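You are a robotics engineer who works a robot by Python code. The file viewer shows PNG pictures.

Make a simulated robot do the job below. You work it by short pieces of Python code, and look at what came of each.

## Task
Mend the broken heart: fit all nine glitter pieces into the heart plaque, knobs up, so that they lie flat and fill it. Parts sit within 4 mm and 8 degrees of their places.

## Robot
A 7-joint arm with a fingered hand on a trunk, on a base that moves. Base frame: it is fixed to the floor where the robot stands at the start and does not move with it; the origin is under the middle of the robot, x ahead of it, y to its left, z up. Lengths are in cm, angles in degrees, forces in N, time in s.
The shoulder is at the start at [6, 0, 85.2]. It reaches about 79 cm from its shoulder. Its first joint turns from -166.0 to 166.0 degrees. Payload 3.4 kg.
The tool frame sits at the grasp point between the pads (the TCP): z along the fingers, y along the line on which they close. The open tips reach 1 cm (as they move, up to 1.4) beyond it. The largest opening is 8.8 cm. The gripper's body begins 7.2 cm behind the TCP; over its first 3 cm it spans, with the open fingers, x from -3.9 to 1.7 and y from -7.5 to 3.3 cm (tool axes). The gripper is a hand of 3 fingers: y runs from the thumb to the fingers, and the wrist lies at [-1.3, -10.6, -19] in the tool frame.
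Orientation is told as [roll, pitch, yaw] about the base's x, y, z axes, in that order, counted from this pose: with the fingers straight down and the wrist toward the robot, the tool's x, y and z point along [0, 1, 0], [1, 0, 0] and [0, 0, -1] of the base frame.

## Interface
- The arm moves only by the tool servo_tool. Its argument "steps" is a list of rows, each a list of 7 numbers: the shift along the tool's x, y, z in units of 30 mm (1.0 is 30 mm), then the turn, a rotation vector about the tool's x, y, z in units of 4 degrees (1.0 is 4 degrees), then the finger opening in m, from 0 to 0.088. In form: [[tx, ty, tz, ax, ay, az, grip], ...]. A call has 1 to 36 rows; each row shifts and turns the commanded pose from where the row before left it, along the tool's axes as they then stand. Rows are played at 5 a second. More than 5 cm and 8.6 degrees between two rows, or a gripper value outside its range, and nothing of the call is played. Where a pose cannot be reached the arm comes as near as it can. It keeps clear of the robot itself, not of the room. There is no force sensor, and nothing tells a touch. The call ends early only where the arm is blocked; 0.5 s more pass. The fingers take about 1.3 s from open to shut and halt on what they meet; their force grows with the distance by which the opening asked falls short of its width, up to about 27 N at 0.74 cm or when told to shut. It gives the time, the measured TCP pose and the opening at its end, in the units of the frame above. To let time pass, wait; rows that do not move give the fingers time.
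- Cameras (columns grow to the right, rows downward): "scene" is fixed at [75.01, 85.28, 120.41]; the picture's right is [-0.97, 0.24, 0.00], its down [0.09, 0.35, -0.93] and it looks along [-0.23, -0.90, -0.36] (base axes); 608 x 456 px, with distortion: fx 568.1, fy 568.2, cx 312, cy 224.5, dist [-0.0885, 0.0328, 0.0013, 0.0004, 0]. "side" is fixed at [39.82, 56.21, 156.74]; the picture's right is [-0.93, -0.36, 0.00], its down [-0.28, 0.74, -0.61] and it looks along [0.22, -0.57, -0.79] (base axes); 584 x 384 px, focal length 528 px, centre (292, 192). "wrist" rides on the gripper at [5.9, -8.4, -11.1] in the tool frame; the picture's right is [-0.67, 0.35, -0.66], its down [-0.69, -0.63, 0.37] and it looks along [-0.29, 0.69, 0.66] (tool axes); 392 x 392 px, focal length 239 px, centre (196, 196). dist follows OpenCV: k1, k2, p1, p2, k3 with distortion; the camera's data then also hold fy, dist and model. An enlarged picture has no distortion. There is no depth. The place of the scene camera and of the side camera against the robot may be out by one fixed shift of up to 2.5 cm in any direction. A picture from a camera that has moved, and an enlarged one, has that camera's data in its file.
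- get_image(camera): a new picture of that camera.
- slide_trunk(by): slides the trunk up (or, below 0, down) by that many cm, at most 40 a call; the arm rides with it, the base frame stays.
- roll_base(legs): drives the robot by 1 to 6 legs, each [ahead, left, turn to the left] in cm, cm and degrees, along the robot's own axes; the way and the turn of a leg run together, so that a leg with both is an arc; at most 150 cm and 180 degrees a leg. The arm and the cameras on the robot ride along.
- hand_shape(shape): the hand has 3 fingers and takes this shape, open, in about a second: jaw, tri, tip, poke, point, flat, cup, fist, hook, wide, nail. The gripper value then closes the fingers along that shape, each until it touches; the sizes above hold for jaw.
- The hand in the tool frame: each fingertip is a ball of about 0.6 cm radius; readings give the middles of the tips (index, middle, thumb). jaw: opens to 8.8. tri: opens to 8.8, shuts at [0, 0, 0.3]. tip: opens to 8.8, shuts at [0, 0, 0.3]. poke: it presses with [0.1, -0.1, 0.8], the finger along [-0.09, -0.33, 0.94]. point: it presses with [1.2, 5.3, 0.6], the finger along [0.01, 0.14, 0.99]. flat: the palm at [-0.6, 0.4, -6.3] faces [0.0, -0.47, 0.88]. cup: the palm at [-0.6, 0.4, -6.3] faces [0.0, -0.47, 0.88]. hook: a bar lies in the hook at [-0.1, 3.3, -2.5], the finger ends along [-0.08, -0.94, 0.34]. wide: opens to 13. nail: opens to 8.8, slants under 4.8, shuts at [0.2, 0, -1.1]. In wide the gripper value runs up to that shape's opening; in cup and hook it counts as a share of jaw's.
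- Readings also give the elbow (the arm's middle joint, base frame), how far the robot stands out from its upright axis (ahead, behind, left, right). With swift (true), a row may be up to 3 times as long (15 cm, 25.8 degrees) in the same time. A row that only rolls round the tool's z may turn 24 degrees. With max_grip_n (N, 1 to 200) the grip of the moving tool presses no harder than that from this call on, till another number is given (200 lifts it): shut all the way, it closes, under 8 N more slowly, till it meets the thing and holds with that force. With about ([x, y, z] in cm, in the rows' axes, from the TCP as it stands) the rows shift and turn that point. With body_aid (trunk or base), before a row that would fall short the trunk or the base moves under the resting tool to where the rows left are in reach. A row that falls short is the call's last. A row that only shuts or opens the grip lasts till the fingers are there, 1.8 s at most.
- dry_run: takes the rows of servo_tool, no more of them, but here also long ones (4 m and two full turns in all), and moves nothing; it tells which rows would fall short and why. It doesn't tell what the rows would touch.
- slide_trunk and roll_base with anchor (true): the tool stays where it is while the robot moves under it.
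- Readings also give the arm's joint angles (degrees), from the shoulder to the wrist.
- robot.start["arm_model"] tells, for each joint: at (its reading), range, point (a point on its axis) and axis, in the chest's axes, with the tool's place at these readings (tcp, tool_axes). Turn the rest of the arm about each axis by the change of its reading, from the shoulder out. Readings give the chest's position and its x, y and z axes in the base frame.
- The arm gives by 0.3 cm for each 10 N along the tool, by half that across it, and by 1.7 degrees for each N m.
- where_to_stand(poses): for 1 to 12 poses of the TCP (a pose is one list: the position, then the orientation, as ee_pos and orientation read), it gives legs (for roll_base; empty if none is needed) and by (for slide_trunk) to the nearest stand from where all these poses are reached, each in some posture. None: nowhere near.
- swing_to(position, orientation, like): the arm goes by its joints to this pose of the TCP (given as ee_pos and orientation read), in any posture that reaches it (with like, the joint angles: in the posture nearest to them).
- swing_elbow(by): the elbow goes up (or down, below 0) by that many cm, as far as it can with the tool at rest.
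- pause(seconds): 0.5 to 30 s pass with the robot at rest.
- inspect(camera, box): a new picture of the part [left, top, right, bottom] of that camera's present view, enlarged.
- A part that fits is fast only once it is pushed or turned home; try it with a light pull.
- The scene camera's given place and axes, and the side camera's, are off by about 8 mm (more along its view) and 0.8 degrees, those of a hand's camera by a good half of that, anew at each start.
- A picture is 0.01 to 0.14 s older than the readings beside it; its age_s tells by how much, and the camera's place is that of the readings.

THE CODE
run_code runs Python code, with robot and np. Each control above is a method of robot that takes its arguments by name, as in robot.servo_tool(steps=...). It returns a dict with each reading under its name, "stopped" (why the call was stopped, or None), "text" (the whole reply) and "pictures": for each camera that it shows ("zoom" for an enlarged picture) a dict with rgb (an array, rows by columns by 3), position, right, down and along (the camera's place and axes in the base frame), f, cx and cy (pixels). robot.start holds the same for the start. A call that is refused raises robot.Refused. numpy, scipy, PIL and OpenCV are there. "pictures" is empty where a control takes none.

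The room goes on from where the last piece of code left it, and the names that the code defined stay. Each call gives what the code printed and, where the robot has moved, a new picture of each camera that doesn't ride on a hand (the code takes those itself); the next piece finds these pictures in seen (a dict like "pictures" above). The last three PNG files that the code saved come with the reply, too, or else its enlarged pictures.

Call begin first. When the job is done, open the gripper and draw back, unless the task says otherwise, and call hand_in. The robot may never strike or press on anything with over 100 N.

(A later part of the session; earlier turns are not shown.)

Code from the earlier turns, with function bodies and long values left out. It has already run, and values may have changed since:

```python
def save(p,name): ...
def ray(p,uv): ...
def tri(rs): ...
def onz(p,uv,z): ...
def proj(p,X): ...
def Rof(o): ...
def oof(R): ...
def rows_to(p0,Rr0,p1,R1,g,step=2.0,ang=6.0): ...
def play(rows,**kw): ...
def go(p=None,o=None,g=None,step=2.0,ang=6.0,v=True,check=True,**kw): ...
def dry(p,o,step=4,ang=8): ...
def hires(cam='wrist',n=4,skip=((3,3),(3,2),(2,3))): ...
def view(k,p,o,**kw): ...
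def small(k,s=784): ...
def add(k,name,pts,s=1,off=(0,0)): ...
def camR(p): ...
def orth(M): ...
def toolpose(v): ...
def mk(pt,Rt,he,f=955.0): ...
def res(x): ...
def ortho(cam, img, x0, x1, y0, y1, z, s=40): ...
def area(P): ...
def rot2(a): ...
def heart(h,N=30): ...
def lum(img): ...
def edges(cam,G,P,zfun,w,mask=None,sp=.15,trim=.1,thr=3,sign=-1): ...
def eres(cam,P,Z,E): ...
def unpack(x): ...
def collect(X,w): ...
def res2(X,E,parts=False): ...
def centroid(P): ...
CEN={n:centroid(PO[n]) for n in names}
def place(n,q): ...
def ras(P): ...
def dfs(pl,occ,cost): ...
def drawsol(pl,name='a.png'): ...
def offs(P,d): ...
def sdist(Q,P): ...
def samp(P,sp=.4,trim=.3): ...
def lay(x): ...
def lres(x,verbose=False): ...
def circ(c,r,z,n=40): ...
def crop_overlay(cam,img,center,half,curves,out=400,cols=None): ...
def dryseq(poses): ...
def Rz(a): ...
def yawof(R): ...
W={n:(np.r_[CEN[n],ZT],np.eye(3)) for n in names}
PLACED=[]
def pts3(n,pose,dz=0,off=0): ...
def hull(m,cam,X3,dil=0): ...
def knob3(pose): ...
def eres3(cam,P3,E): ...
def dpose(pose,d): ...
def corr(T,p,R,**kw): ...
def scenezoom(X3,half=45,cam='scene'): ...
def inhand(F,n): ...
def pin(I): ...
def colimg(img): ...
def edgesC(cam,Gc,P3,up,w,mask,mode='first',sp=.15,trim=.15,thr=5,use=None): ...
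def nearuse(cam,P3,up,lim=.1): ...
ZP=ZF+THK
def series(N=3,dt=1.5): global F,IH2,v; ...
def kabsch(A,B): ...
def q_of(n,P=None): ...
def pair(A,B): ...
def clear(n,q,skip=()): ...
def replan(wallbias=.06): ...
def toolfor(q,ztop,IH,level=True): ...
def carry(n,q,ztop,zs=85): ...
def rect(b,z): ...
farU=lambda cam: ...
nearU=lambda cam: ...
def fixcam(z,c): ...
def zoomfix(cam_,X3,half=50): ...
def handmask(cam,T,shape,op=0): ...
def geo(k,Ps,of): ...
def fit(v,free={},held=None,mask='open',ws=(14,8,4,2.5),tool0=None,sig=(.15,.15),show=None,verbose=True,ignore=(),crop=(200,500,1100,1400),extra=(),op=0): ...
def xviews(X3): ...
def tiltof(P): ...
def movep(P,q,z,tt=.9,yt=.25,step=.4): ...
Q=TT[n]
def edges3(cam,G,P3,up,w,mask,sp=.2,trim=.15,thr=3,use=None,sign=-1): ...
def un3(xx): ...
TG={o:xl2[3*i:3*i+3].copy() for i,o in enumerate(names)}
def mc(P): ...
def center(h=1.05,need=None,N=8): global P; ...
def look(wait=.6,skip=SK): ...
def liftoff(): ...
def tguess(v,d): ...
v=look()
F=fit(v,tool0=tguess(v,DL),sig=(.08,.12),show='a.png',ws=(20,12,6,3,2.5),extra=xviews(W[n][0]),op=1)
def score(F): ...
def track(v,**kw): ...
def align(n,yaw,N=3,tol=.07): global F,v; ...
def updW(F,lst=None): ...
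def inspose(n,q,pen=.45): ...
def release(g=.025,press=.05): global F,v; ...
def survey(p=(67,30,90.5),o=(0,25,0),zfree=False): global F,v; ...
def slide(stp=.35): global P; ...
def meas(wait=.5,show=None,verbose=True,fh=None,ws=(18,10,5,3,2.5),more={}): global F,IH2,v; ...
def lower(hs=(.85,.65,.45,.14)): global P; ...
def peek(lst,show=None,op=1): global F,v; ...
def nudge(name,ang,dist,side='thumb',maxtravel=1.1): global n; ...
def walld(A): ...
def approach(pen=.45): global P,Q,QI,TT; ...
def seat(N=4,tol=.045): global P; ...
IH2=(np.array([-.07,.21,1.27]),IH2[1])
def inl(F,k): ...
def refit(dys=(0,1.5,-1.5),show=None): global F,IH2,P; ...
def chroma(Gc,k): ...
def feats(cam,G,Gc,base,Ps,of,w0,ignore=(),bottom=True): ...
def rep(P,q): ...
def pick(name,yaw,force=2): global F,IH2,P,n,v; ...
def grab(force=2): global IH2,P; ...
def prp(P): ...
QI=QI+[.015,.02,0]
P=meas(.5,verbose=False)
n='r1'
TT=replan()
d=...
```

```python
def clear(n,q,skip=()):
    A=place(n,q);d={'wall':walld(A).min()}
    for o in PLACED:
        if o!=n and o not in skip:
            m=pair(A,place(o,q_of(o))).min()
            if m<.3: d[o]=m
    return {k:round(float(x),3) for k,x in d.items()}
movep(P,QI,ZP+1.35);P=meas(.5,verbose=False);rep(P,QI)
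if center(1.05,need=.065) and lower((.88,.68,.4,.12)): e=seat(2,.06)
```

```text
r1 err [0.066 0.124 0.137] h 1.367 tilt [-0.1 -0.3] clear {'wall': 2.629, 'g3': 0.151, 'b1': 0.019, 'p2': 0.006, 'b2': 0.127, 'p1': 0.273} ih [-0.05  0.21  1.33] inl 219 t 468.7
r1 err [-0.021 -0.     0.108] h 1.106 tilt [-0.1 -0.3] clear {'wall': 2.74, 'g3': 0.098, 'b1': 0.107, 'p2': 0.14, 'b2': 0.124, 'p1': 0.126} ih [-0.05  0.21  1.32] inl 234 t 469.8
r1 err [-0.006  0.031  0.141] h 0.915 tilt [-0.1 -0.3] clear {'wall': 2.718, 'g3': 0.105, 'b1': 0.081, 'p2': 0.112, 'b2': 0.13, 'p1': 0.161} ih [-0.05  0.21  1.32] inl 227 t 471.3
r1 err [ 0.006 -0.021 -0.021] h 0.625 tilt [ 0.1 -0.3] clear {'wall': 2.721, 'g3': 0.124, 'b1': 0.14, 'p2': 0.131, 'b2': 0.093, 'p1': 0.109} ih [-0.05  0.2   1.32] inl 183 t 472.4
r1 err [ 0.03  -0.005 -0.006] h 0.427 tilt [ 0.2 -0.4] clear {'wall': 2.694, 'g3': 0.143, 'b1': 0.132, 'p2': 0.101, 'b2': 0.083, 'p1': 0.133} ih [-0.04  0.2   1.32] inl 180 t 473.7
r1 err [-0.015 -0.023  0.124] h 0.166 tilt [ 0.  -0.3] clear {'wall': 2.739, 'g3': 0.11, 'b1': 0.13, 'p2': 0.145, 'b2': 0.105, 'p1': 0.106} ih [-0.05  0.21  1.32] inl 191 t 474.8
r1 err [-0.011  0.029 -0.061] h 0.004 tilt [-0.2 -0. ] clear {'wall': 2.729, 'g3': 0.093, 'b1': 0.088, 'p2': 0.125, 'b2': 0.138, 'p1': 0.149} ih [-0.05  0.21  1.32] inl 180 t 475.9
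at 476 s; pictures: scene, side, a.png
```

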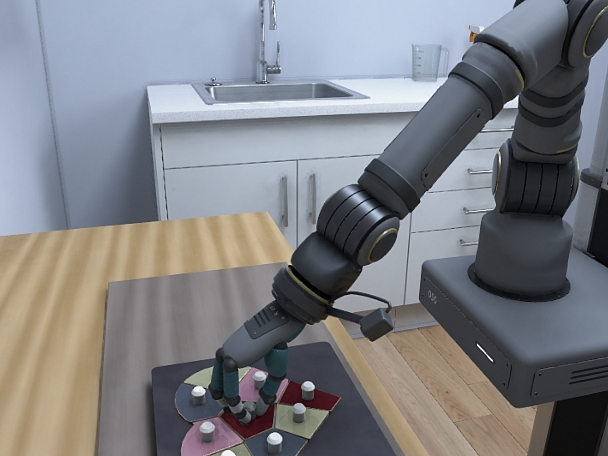

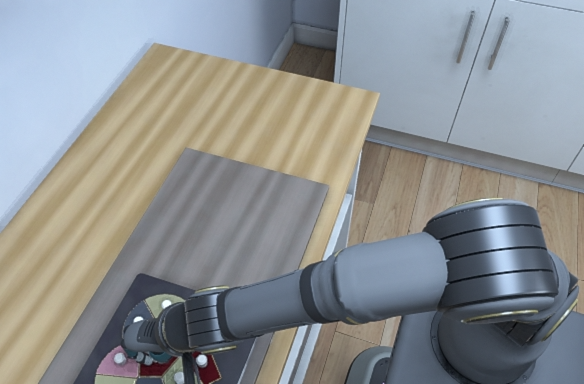

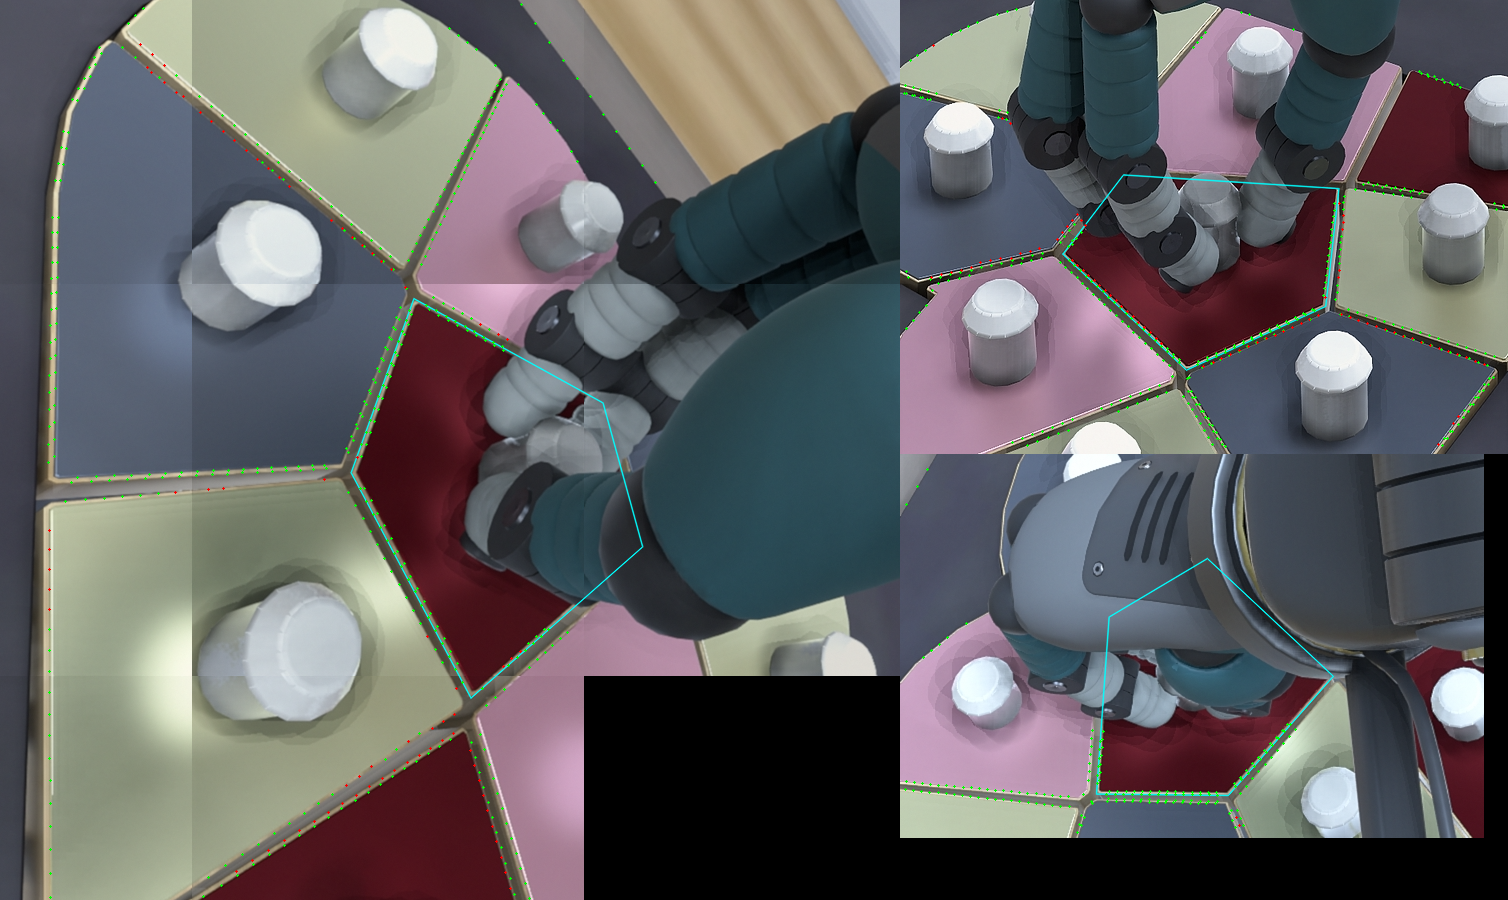

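```python
release(.022,press=0);liftoff();survey(p=(66,30.5,92),zfree=True)
save(zoomfix('scene',[66,34,79.5],105),'b.png')
print('plaque edge residual px',F['Q'].get('Pt'),'tool shift vs reading',F['T'][0]-toolpose(v)[0])
```

```text
open 2.12 [[0.83, 1.77, 0.26], [-0.62, 1.72, 0.28], [-0.03, -1.72, 0.28]]
r1 err [-0.033  0.017  0.473] h 0.004 tilt [-0.2  0.1] clear {'wall': 2.74, 'r2': 0.3, 'g3': 0.095, 'b1': 0.073, 'p2': 0.131, 'b2': 0.134, 'p1': 0.124} ih [-0.05  0.21  1.32] inl 165 t 477.9
r1:77/0.3 r1c:74/0.1 r2:80/0.2 r2c:77/0.1 b1:84/0.2 b1c:82/0.1 p1:79/0.3 b2:71/0.3 b2c:71/0.3 g1:22/0.1 g1c:46/0.2 p2:53/0.1 p2c:20/0.1 g2:28/0.5 g2c:24/0.3 g3:75/0.3 Pt:84/0.1
r2 [-0.07 -0.03 -0.01] h -0.01 [0.  0.3] {'wall': 0.018, 'g3': -0.001, 'p1': 0.129, 'r1': 0.3}
g3 [-0.04 -0.03  2.02] h 0.02 [0.4 0.3] {'wall': 0.001, 'r2': -0.001, 'b1': 0.099, 'p1': 0.162, 'r1': 0.095}
b1 [-0.05  0.01  0.38] h 0.01 [0.  0.1] {'wall': -0.005, 'g3': 0.099, 'g1': 0.111, 'p2': 0.184, 'r1': 0.073}
g1 [-0.02  0.   -0.22] h -0.01 [0.2 0.3] {'wall': 0.056, 'b1': 0.111, 'p2': 0.086}
p2 [0.07 0.   0.41] h -0.01 [0.3 0. ] {'wall': -0.024, 'b1': 0.184, 'g1': 0.086, 'b2': 0.132, 'r1': 0.131}
b2 [ 0.05 -0.03 -0.42] h -0.01 [0.3 0.1] {'wall': 0.012, 'p2': 0.132, 'g2': 0.109, 'p1': 0.173, 'r1': 0.134}
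g2 [-0.17  0.08 -0.26] h -0.00 [-1.3  1.4] {'wall': 0.02, 'b2': 0.109, 'p1': 0.061}
p1 [-0.03 -0.    0.63] h -0.02 [ 0.1 -0.2] {'wall': 0.046, 'r2': 0.129, 'g3': 0.162, 'b2': 0.173, 'g2': 0.061, 'r1': 0.124}
r1 [-0.    0.02  1.24] h -0.01 [-0.1  0.1] {'wall': 2.74, 'r2': 0.3, 'g3': 0.095, 'b1': 0.073, 'p2': 0.131, 'b2': 0.134, 'p1': 0.124}
plaque edge residual px (84, 0.1) tool shift vs reading [ 0.082 -0.12  -0.154]
at 483 s; pictures: scene, side, a.png, s.png, b.png
```

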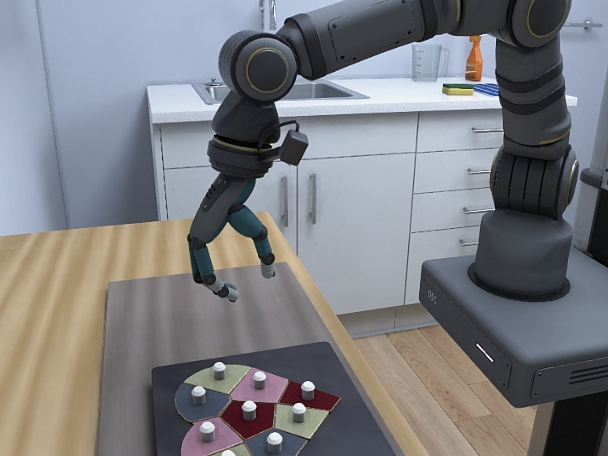

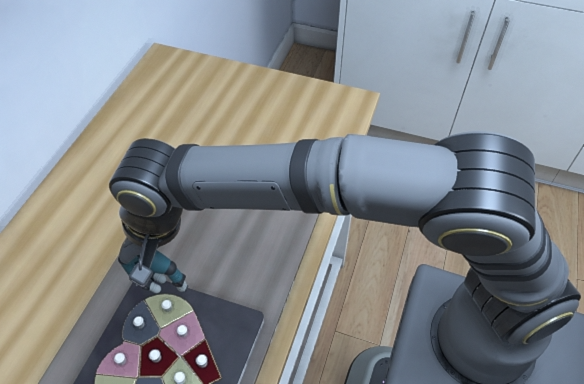

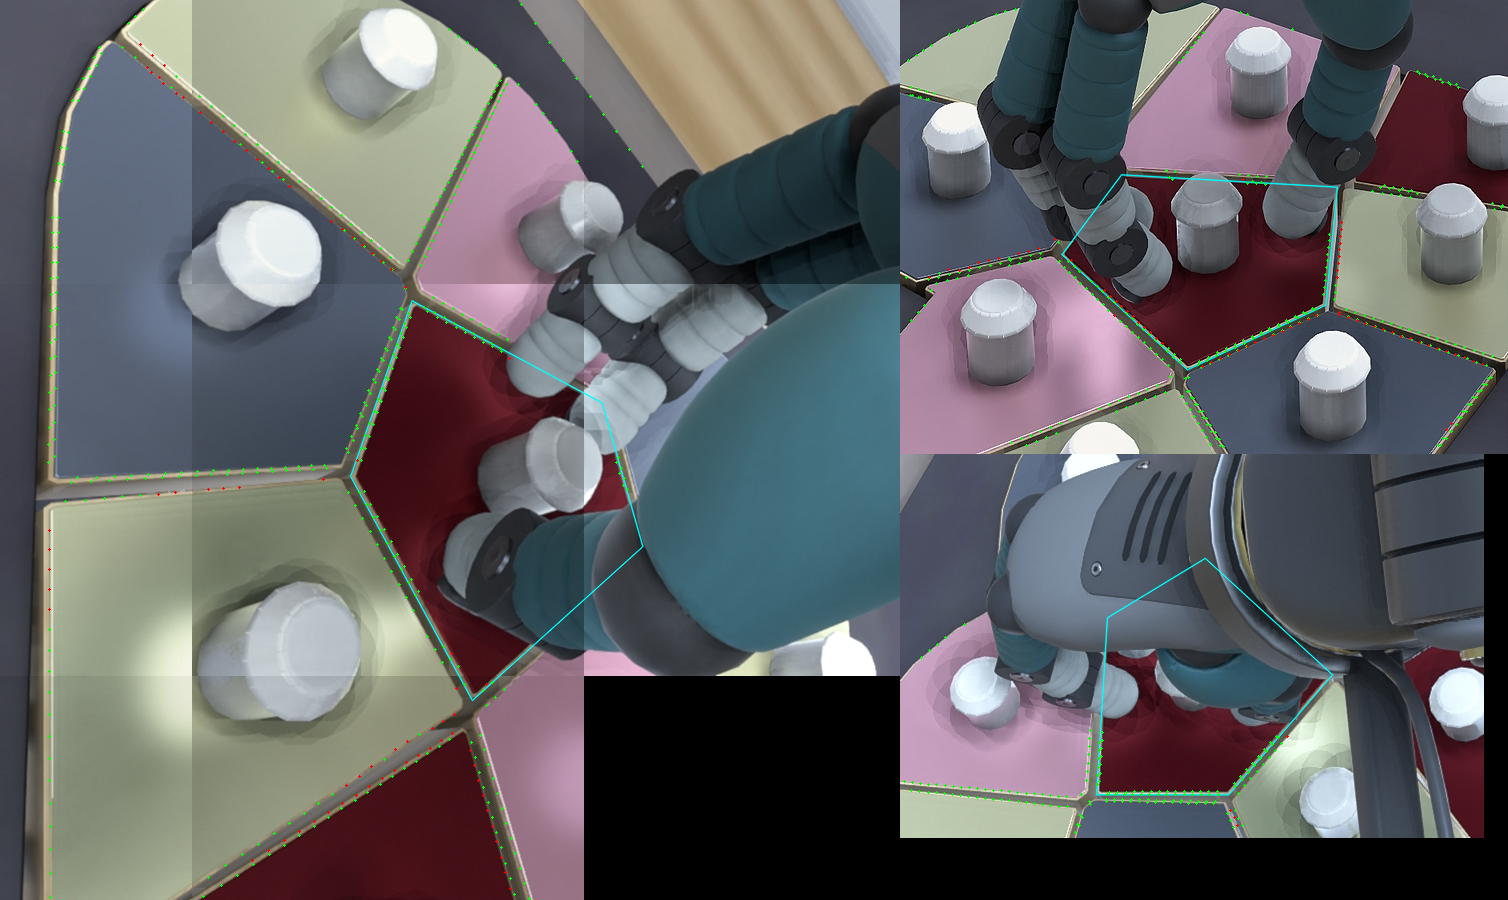

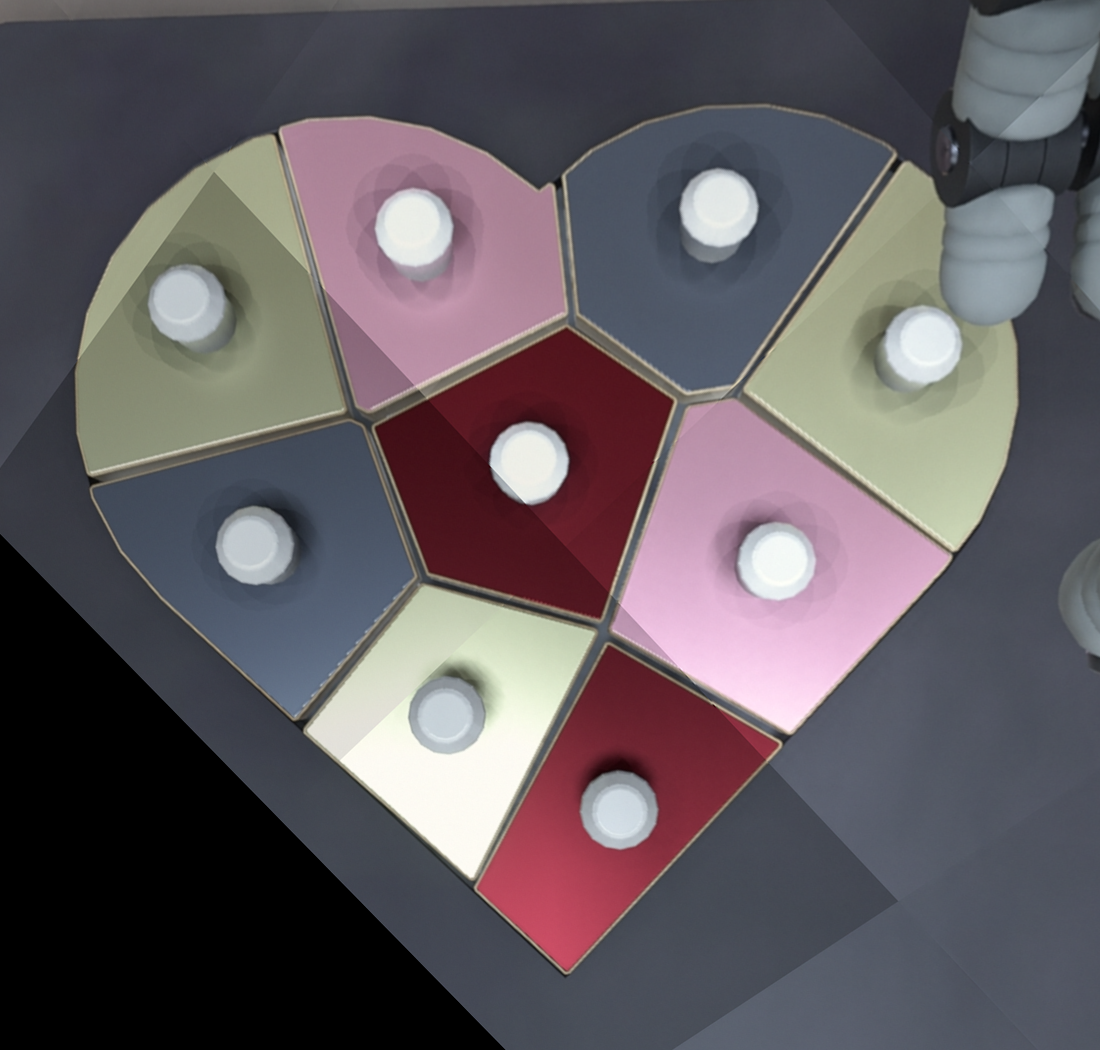

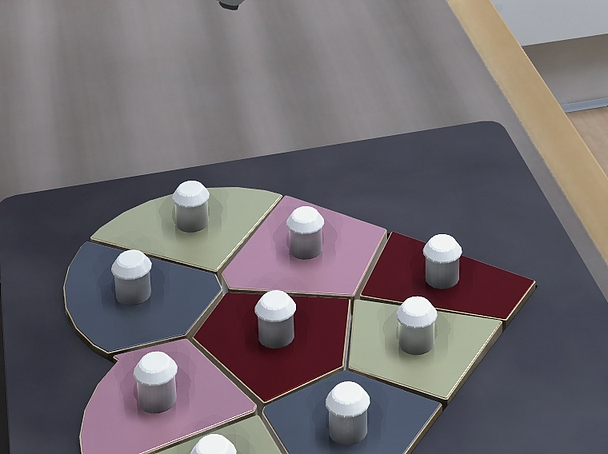

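```python
survey(p=(67,26,91),zfree=True)
go([64,14,102],[0,0,0],g=.088)
r=robot.pause(seconds=2);print(r['ee_pos'],r['opening'])
save(zoomfix('side',[66,32,79.5],110),'a.png');save(zoomfix('scene',[66,34,79.5],105),'b.png')
```

```text
r1:84/0.2 r1c:82/0.2 r2:49/0.4 r2c:46/0.3 b1:32/0.2 b1c:32/0.2 p1:87/0.2 b2:72/0.1 b2c:68/0.2 g1:18/0.6 g1c:24/1.1 p2:43/0.1 p2c:28/0.1 g2:46/0.3 g2c:11/0.7 g3:20/1.1 g3c:5/0.1 Pt:86/0.1
r2 [-0.07 -0.01 -0.02] h 0.01 [0.  0.3] {'wall': 0.018, 'g3': -0.001, 'p1': 0.129, 'r1': 0.3}
g3 [-0.04 -0.04  1.87] h 0.01 [0.8 0.2] {'wall': 0.001, 'r2': -0.001, 'b1': 0.099, 'p1': 0.162, 'r1': 0.095}
b1 [-0.05  0.02  0.42] h 0.01 [0.2 0.3] {'wall': -0.005, 'g3': 0.099, 'g1': 0.111, 'p2': 0.184, 'r1': 0.073}
g1 [ 0.04 -0.1  -1.72] h 0.03 [-0.3 -1.7] {'wall': 0.056, 'b1': 0.111, 'p2': 0.086}
p2 [0.06 0.02 0.46] h 0.01 [0.1 0. ] {'wall': -0.024, 'b1': 0.184, 'g1': 0.086, 'b2': 0.132, 'r1': 0.131}
b2 [ 0.05 -0.02 -0.36] h -0.00 [0.2 0.1] {'wall': 0.012, 'p2': 0.132, 'g2': 0.109, 'p1': 0.173, 'r1': 0.134}
g2 [-0.15  0.08 -1.05] h 0.01 [-1.1  1.2] {'wall': 0.02, 'b2': 0.109, 'p1': 0.061}
p1 [-0.02 -0.    0.62] h -0.02 [ 0.1 -0.2] {'wall': 0.046, 'r2': 0.129, 'g3': 0.162, 'b2': 0.173, 'g2': 0.061, 'r1': 0.124}
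r1 [0.   0.04 1.26] h 0.00 [-0.   0.2] {'wall': 2.74, 'r2': 0.3, 'g3': 0.095, 'b1': 0.073, 'p2': 0.131, 'b2': 0.134, 'p1': 0.124}
cmd [ 64.  14. 102.] [0. 0. 0.] got [63.97, 13.68, 102.19] [-0.2, -0.3, 0.0] open 8.1 q [-38.7, -13.9, -42.1, 110.2, -8.5, 43.0, -1.7] t 487.7
[63.97, 13.69, 102.18] 8.1
at 490 s; pictures: scene, side, s.png, a.png, b.png
```

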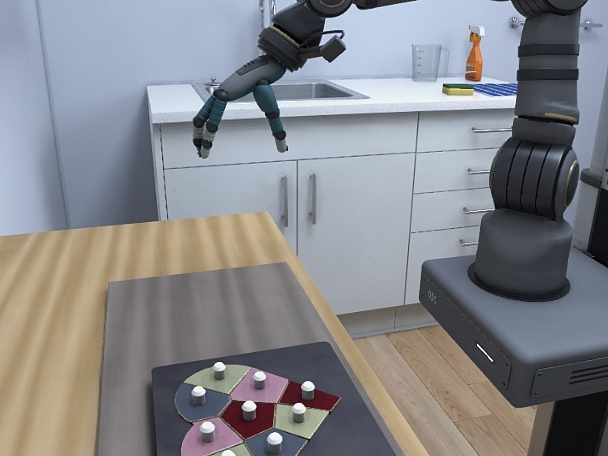

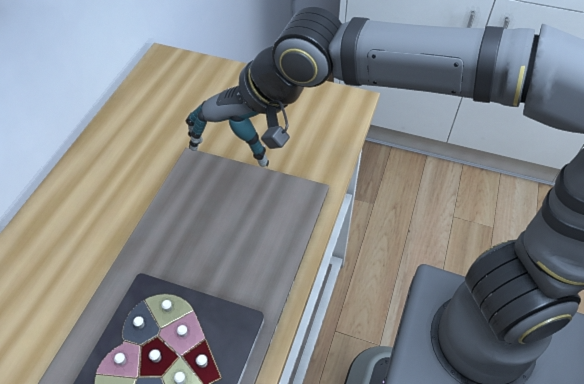

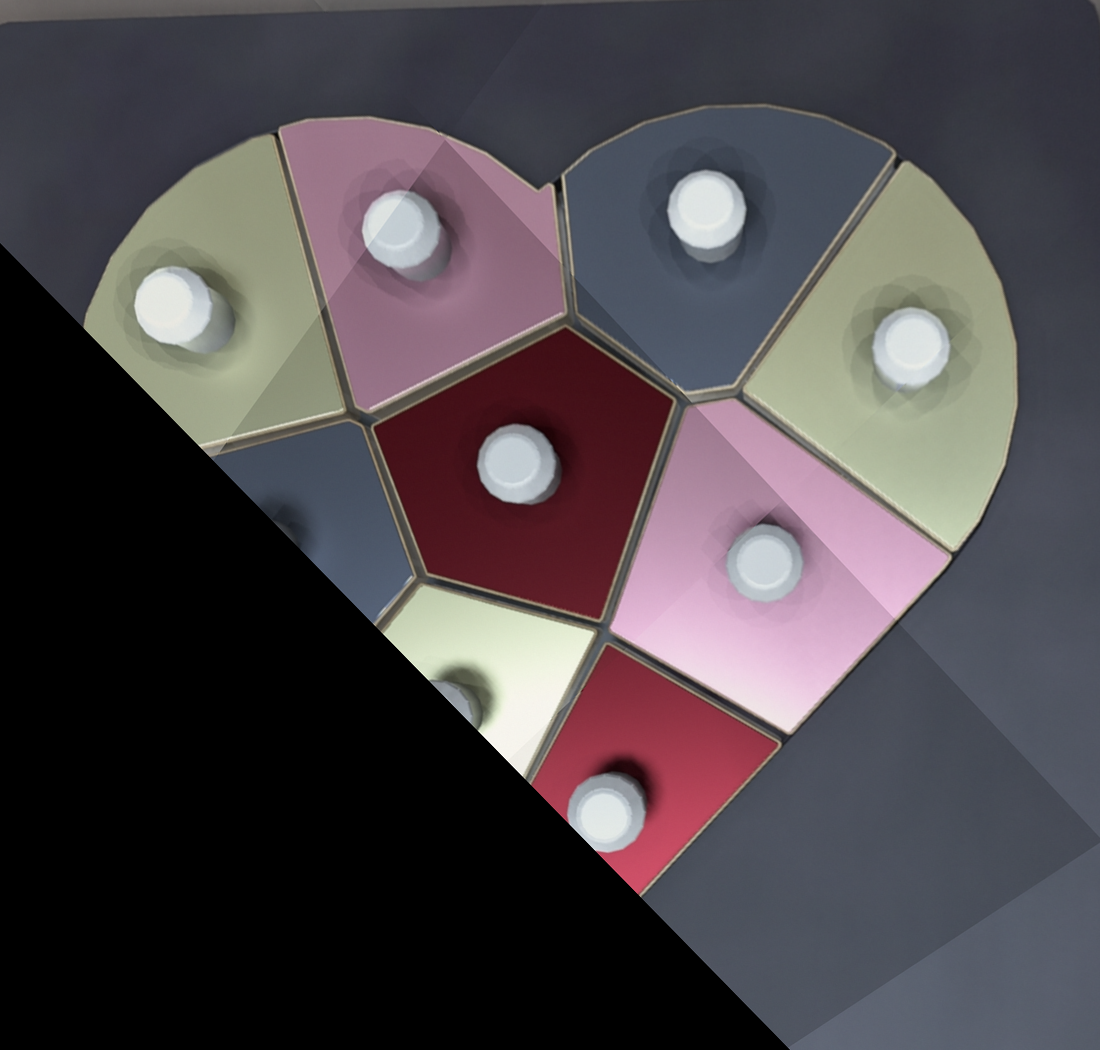

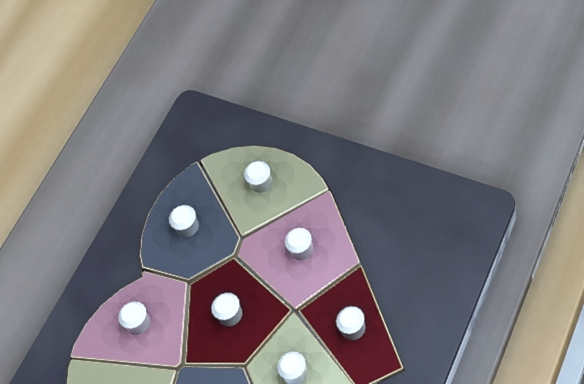

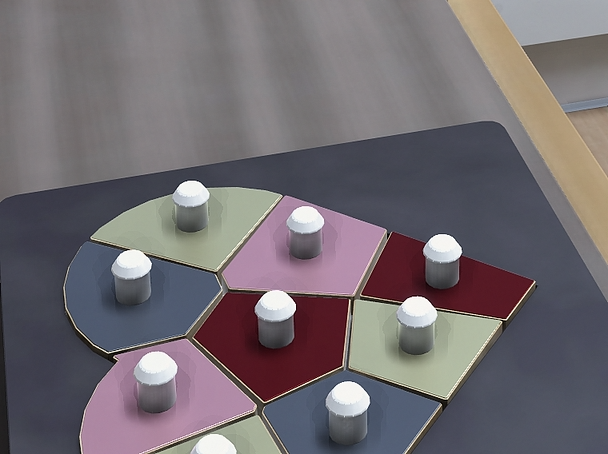

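```python
ex=[zoomfix('scene',W['g2'][0],55),zoomfix('side',W['g2'][0],50)]
F2=fit(v,free={'g2':[.06,.06,.1,1,1,1]},tool0=F['T'],sig=(.03,.05),ws=(3,2.5,2.5),extra=ex,op=1,show='a.png',crop=(250,300,950,1000),verbose=False)
Pn=F2['P']['g2'];print((q_of('g2',Pn)-TG['g2']).round(2),'h %.2f'%(Pn[0][2]-ZP),tiltof(Pn).round(1),'inliers',round(inl(F2,'g2')),[{k:x for k,x in Q_.items() if k[:2]=='g2'} for Q_ in F2['QQ']])
```

```text
[-0.   -0.02 -0.98] h -0.02 [ 0.1 -0.1] inliers 209 [{'g2': (52, 0.1), 'g2c': (23, 0.1)}, {'g2': (22, 0.2), 'g2c': (43, 0.1)}, {'g2': (53, 0.1), 'g2c': (20, 0.1)}]
at 492 s; pictures: a.png
```

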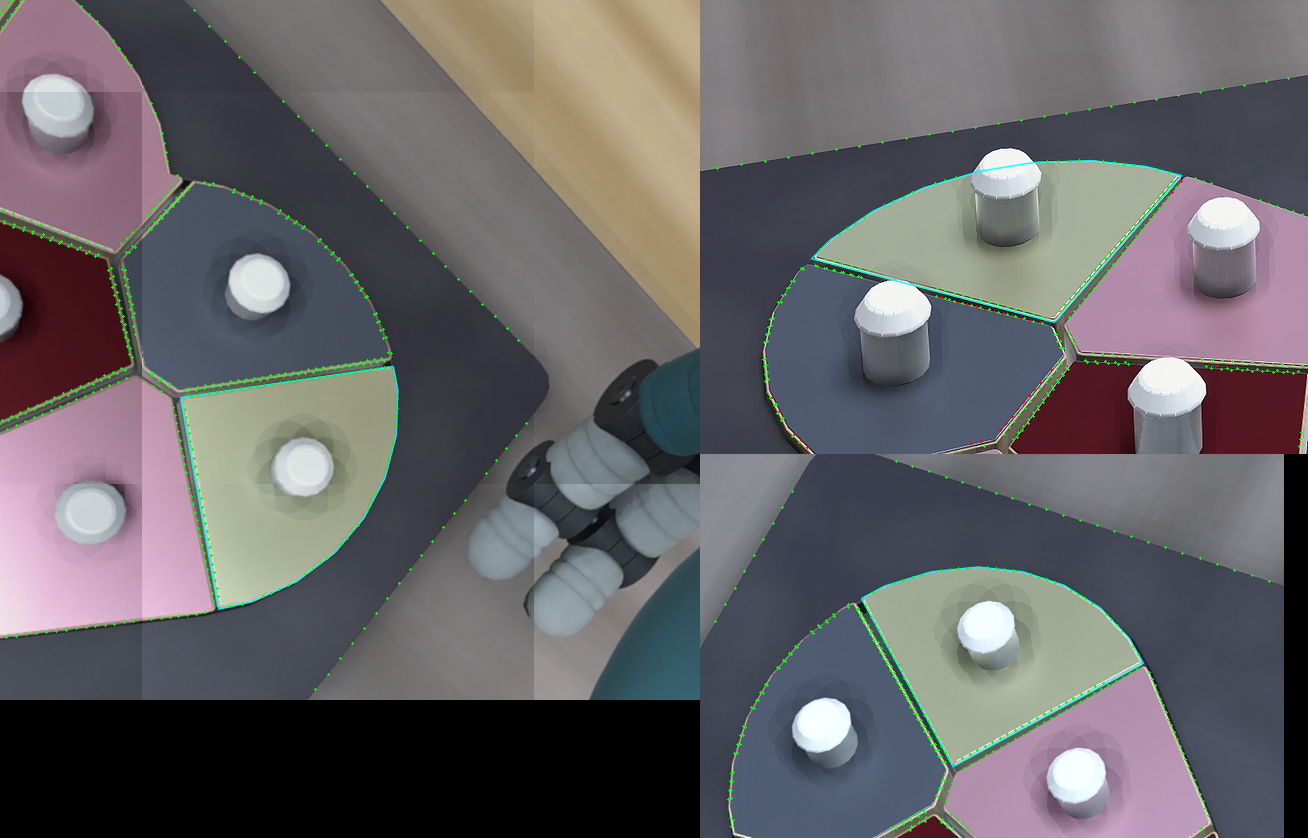

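Request:
hand_in()

```text
Handed in.
```

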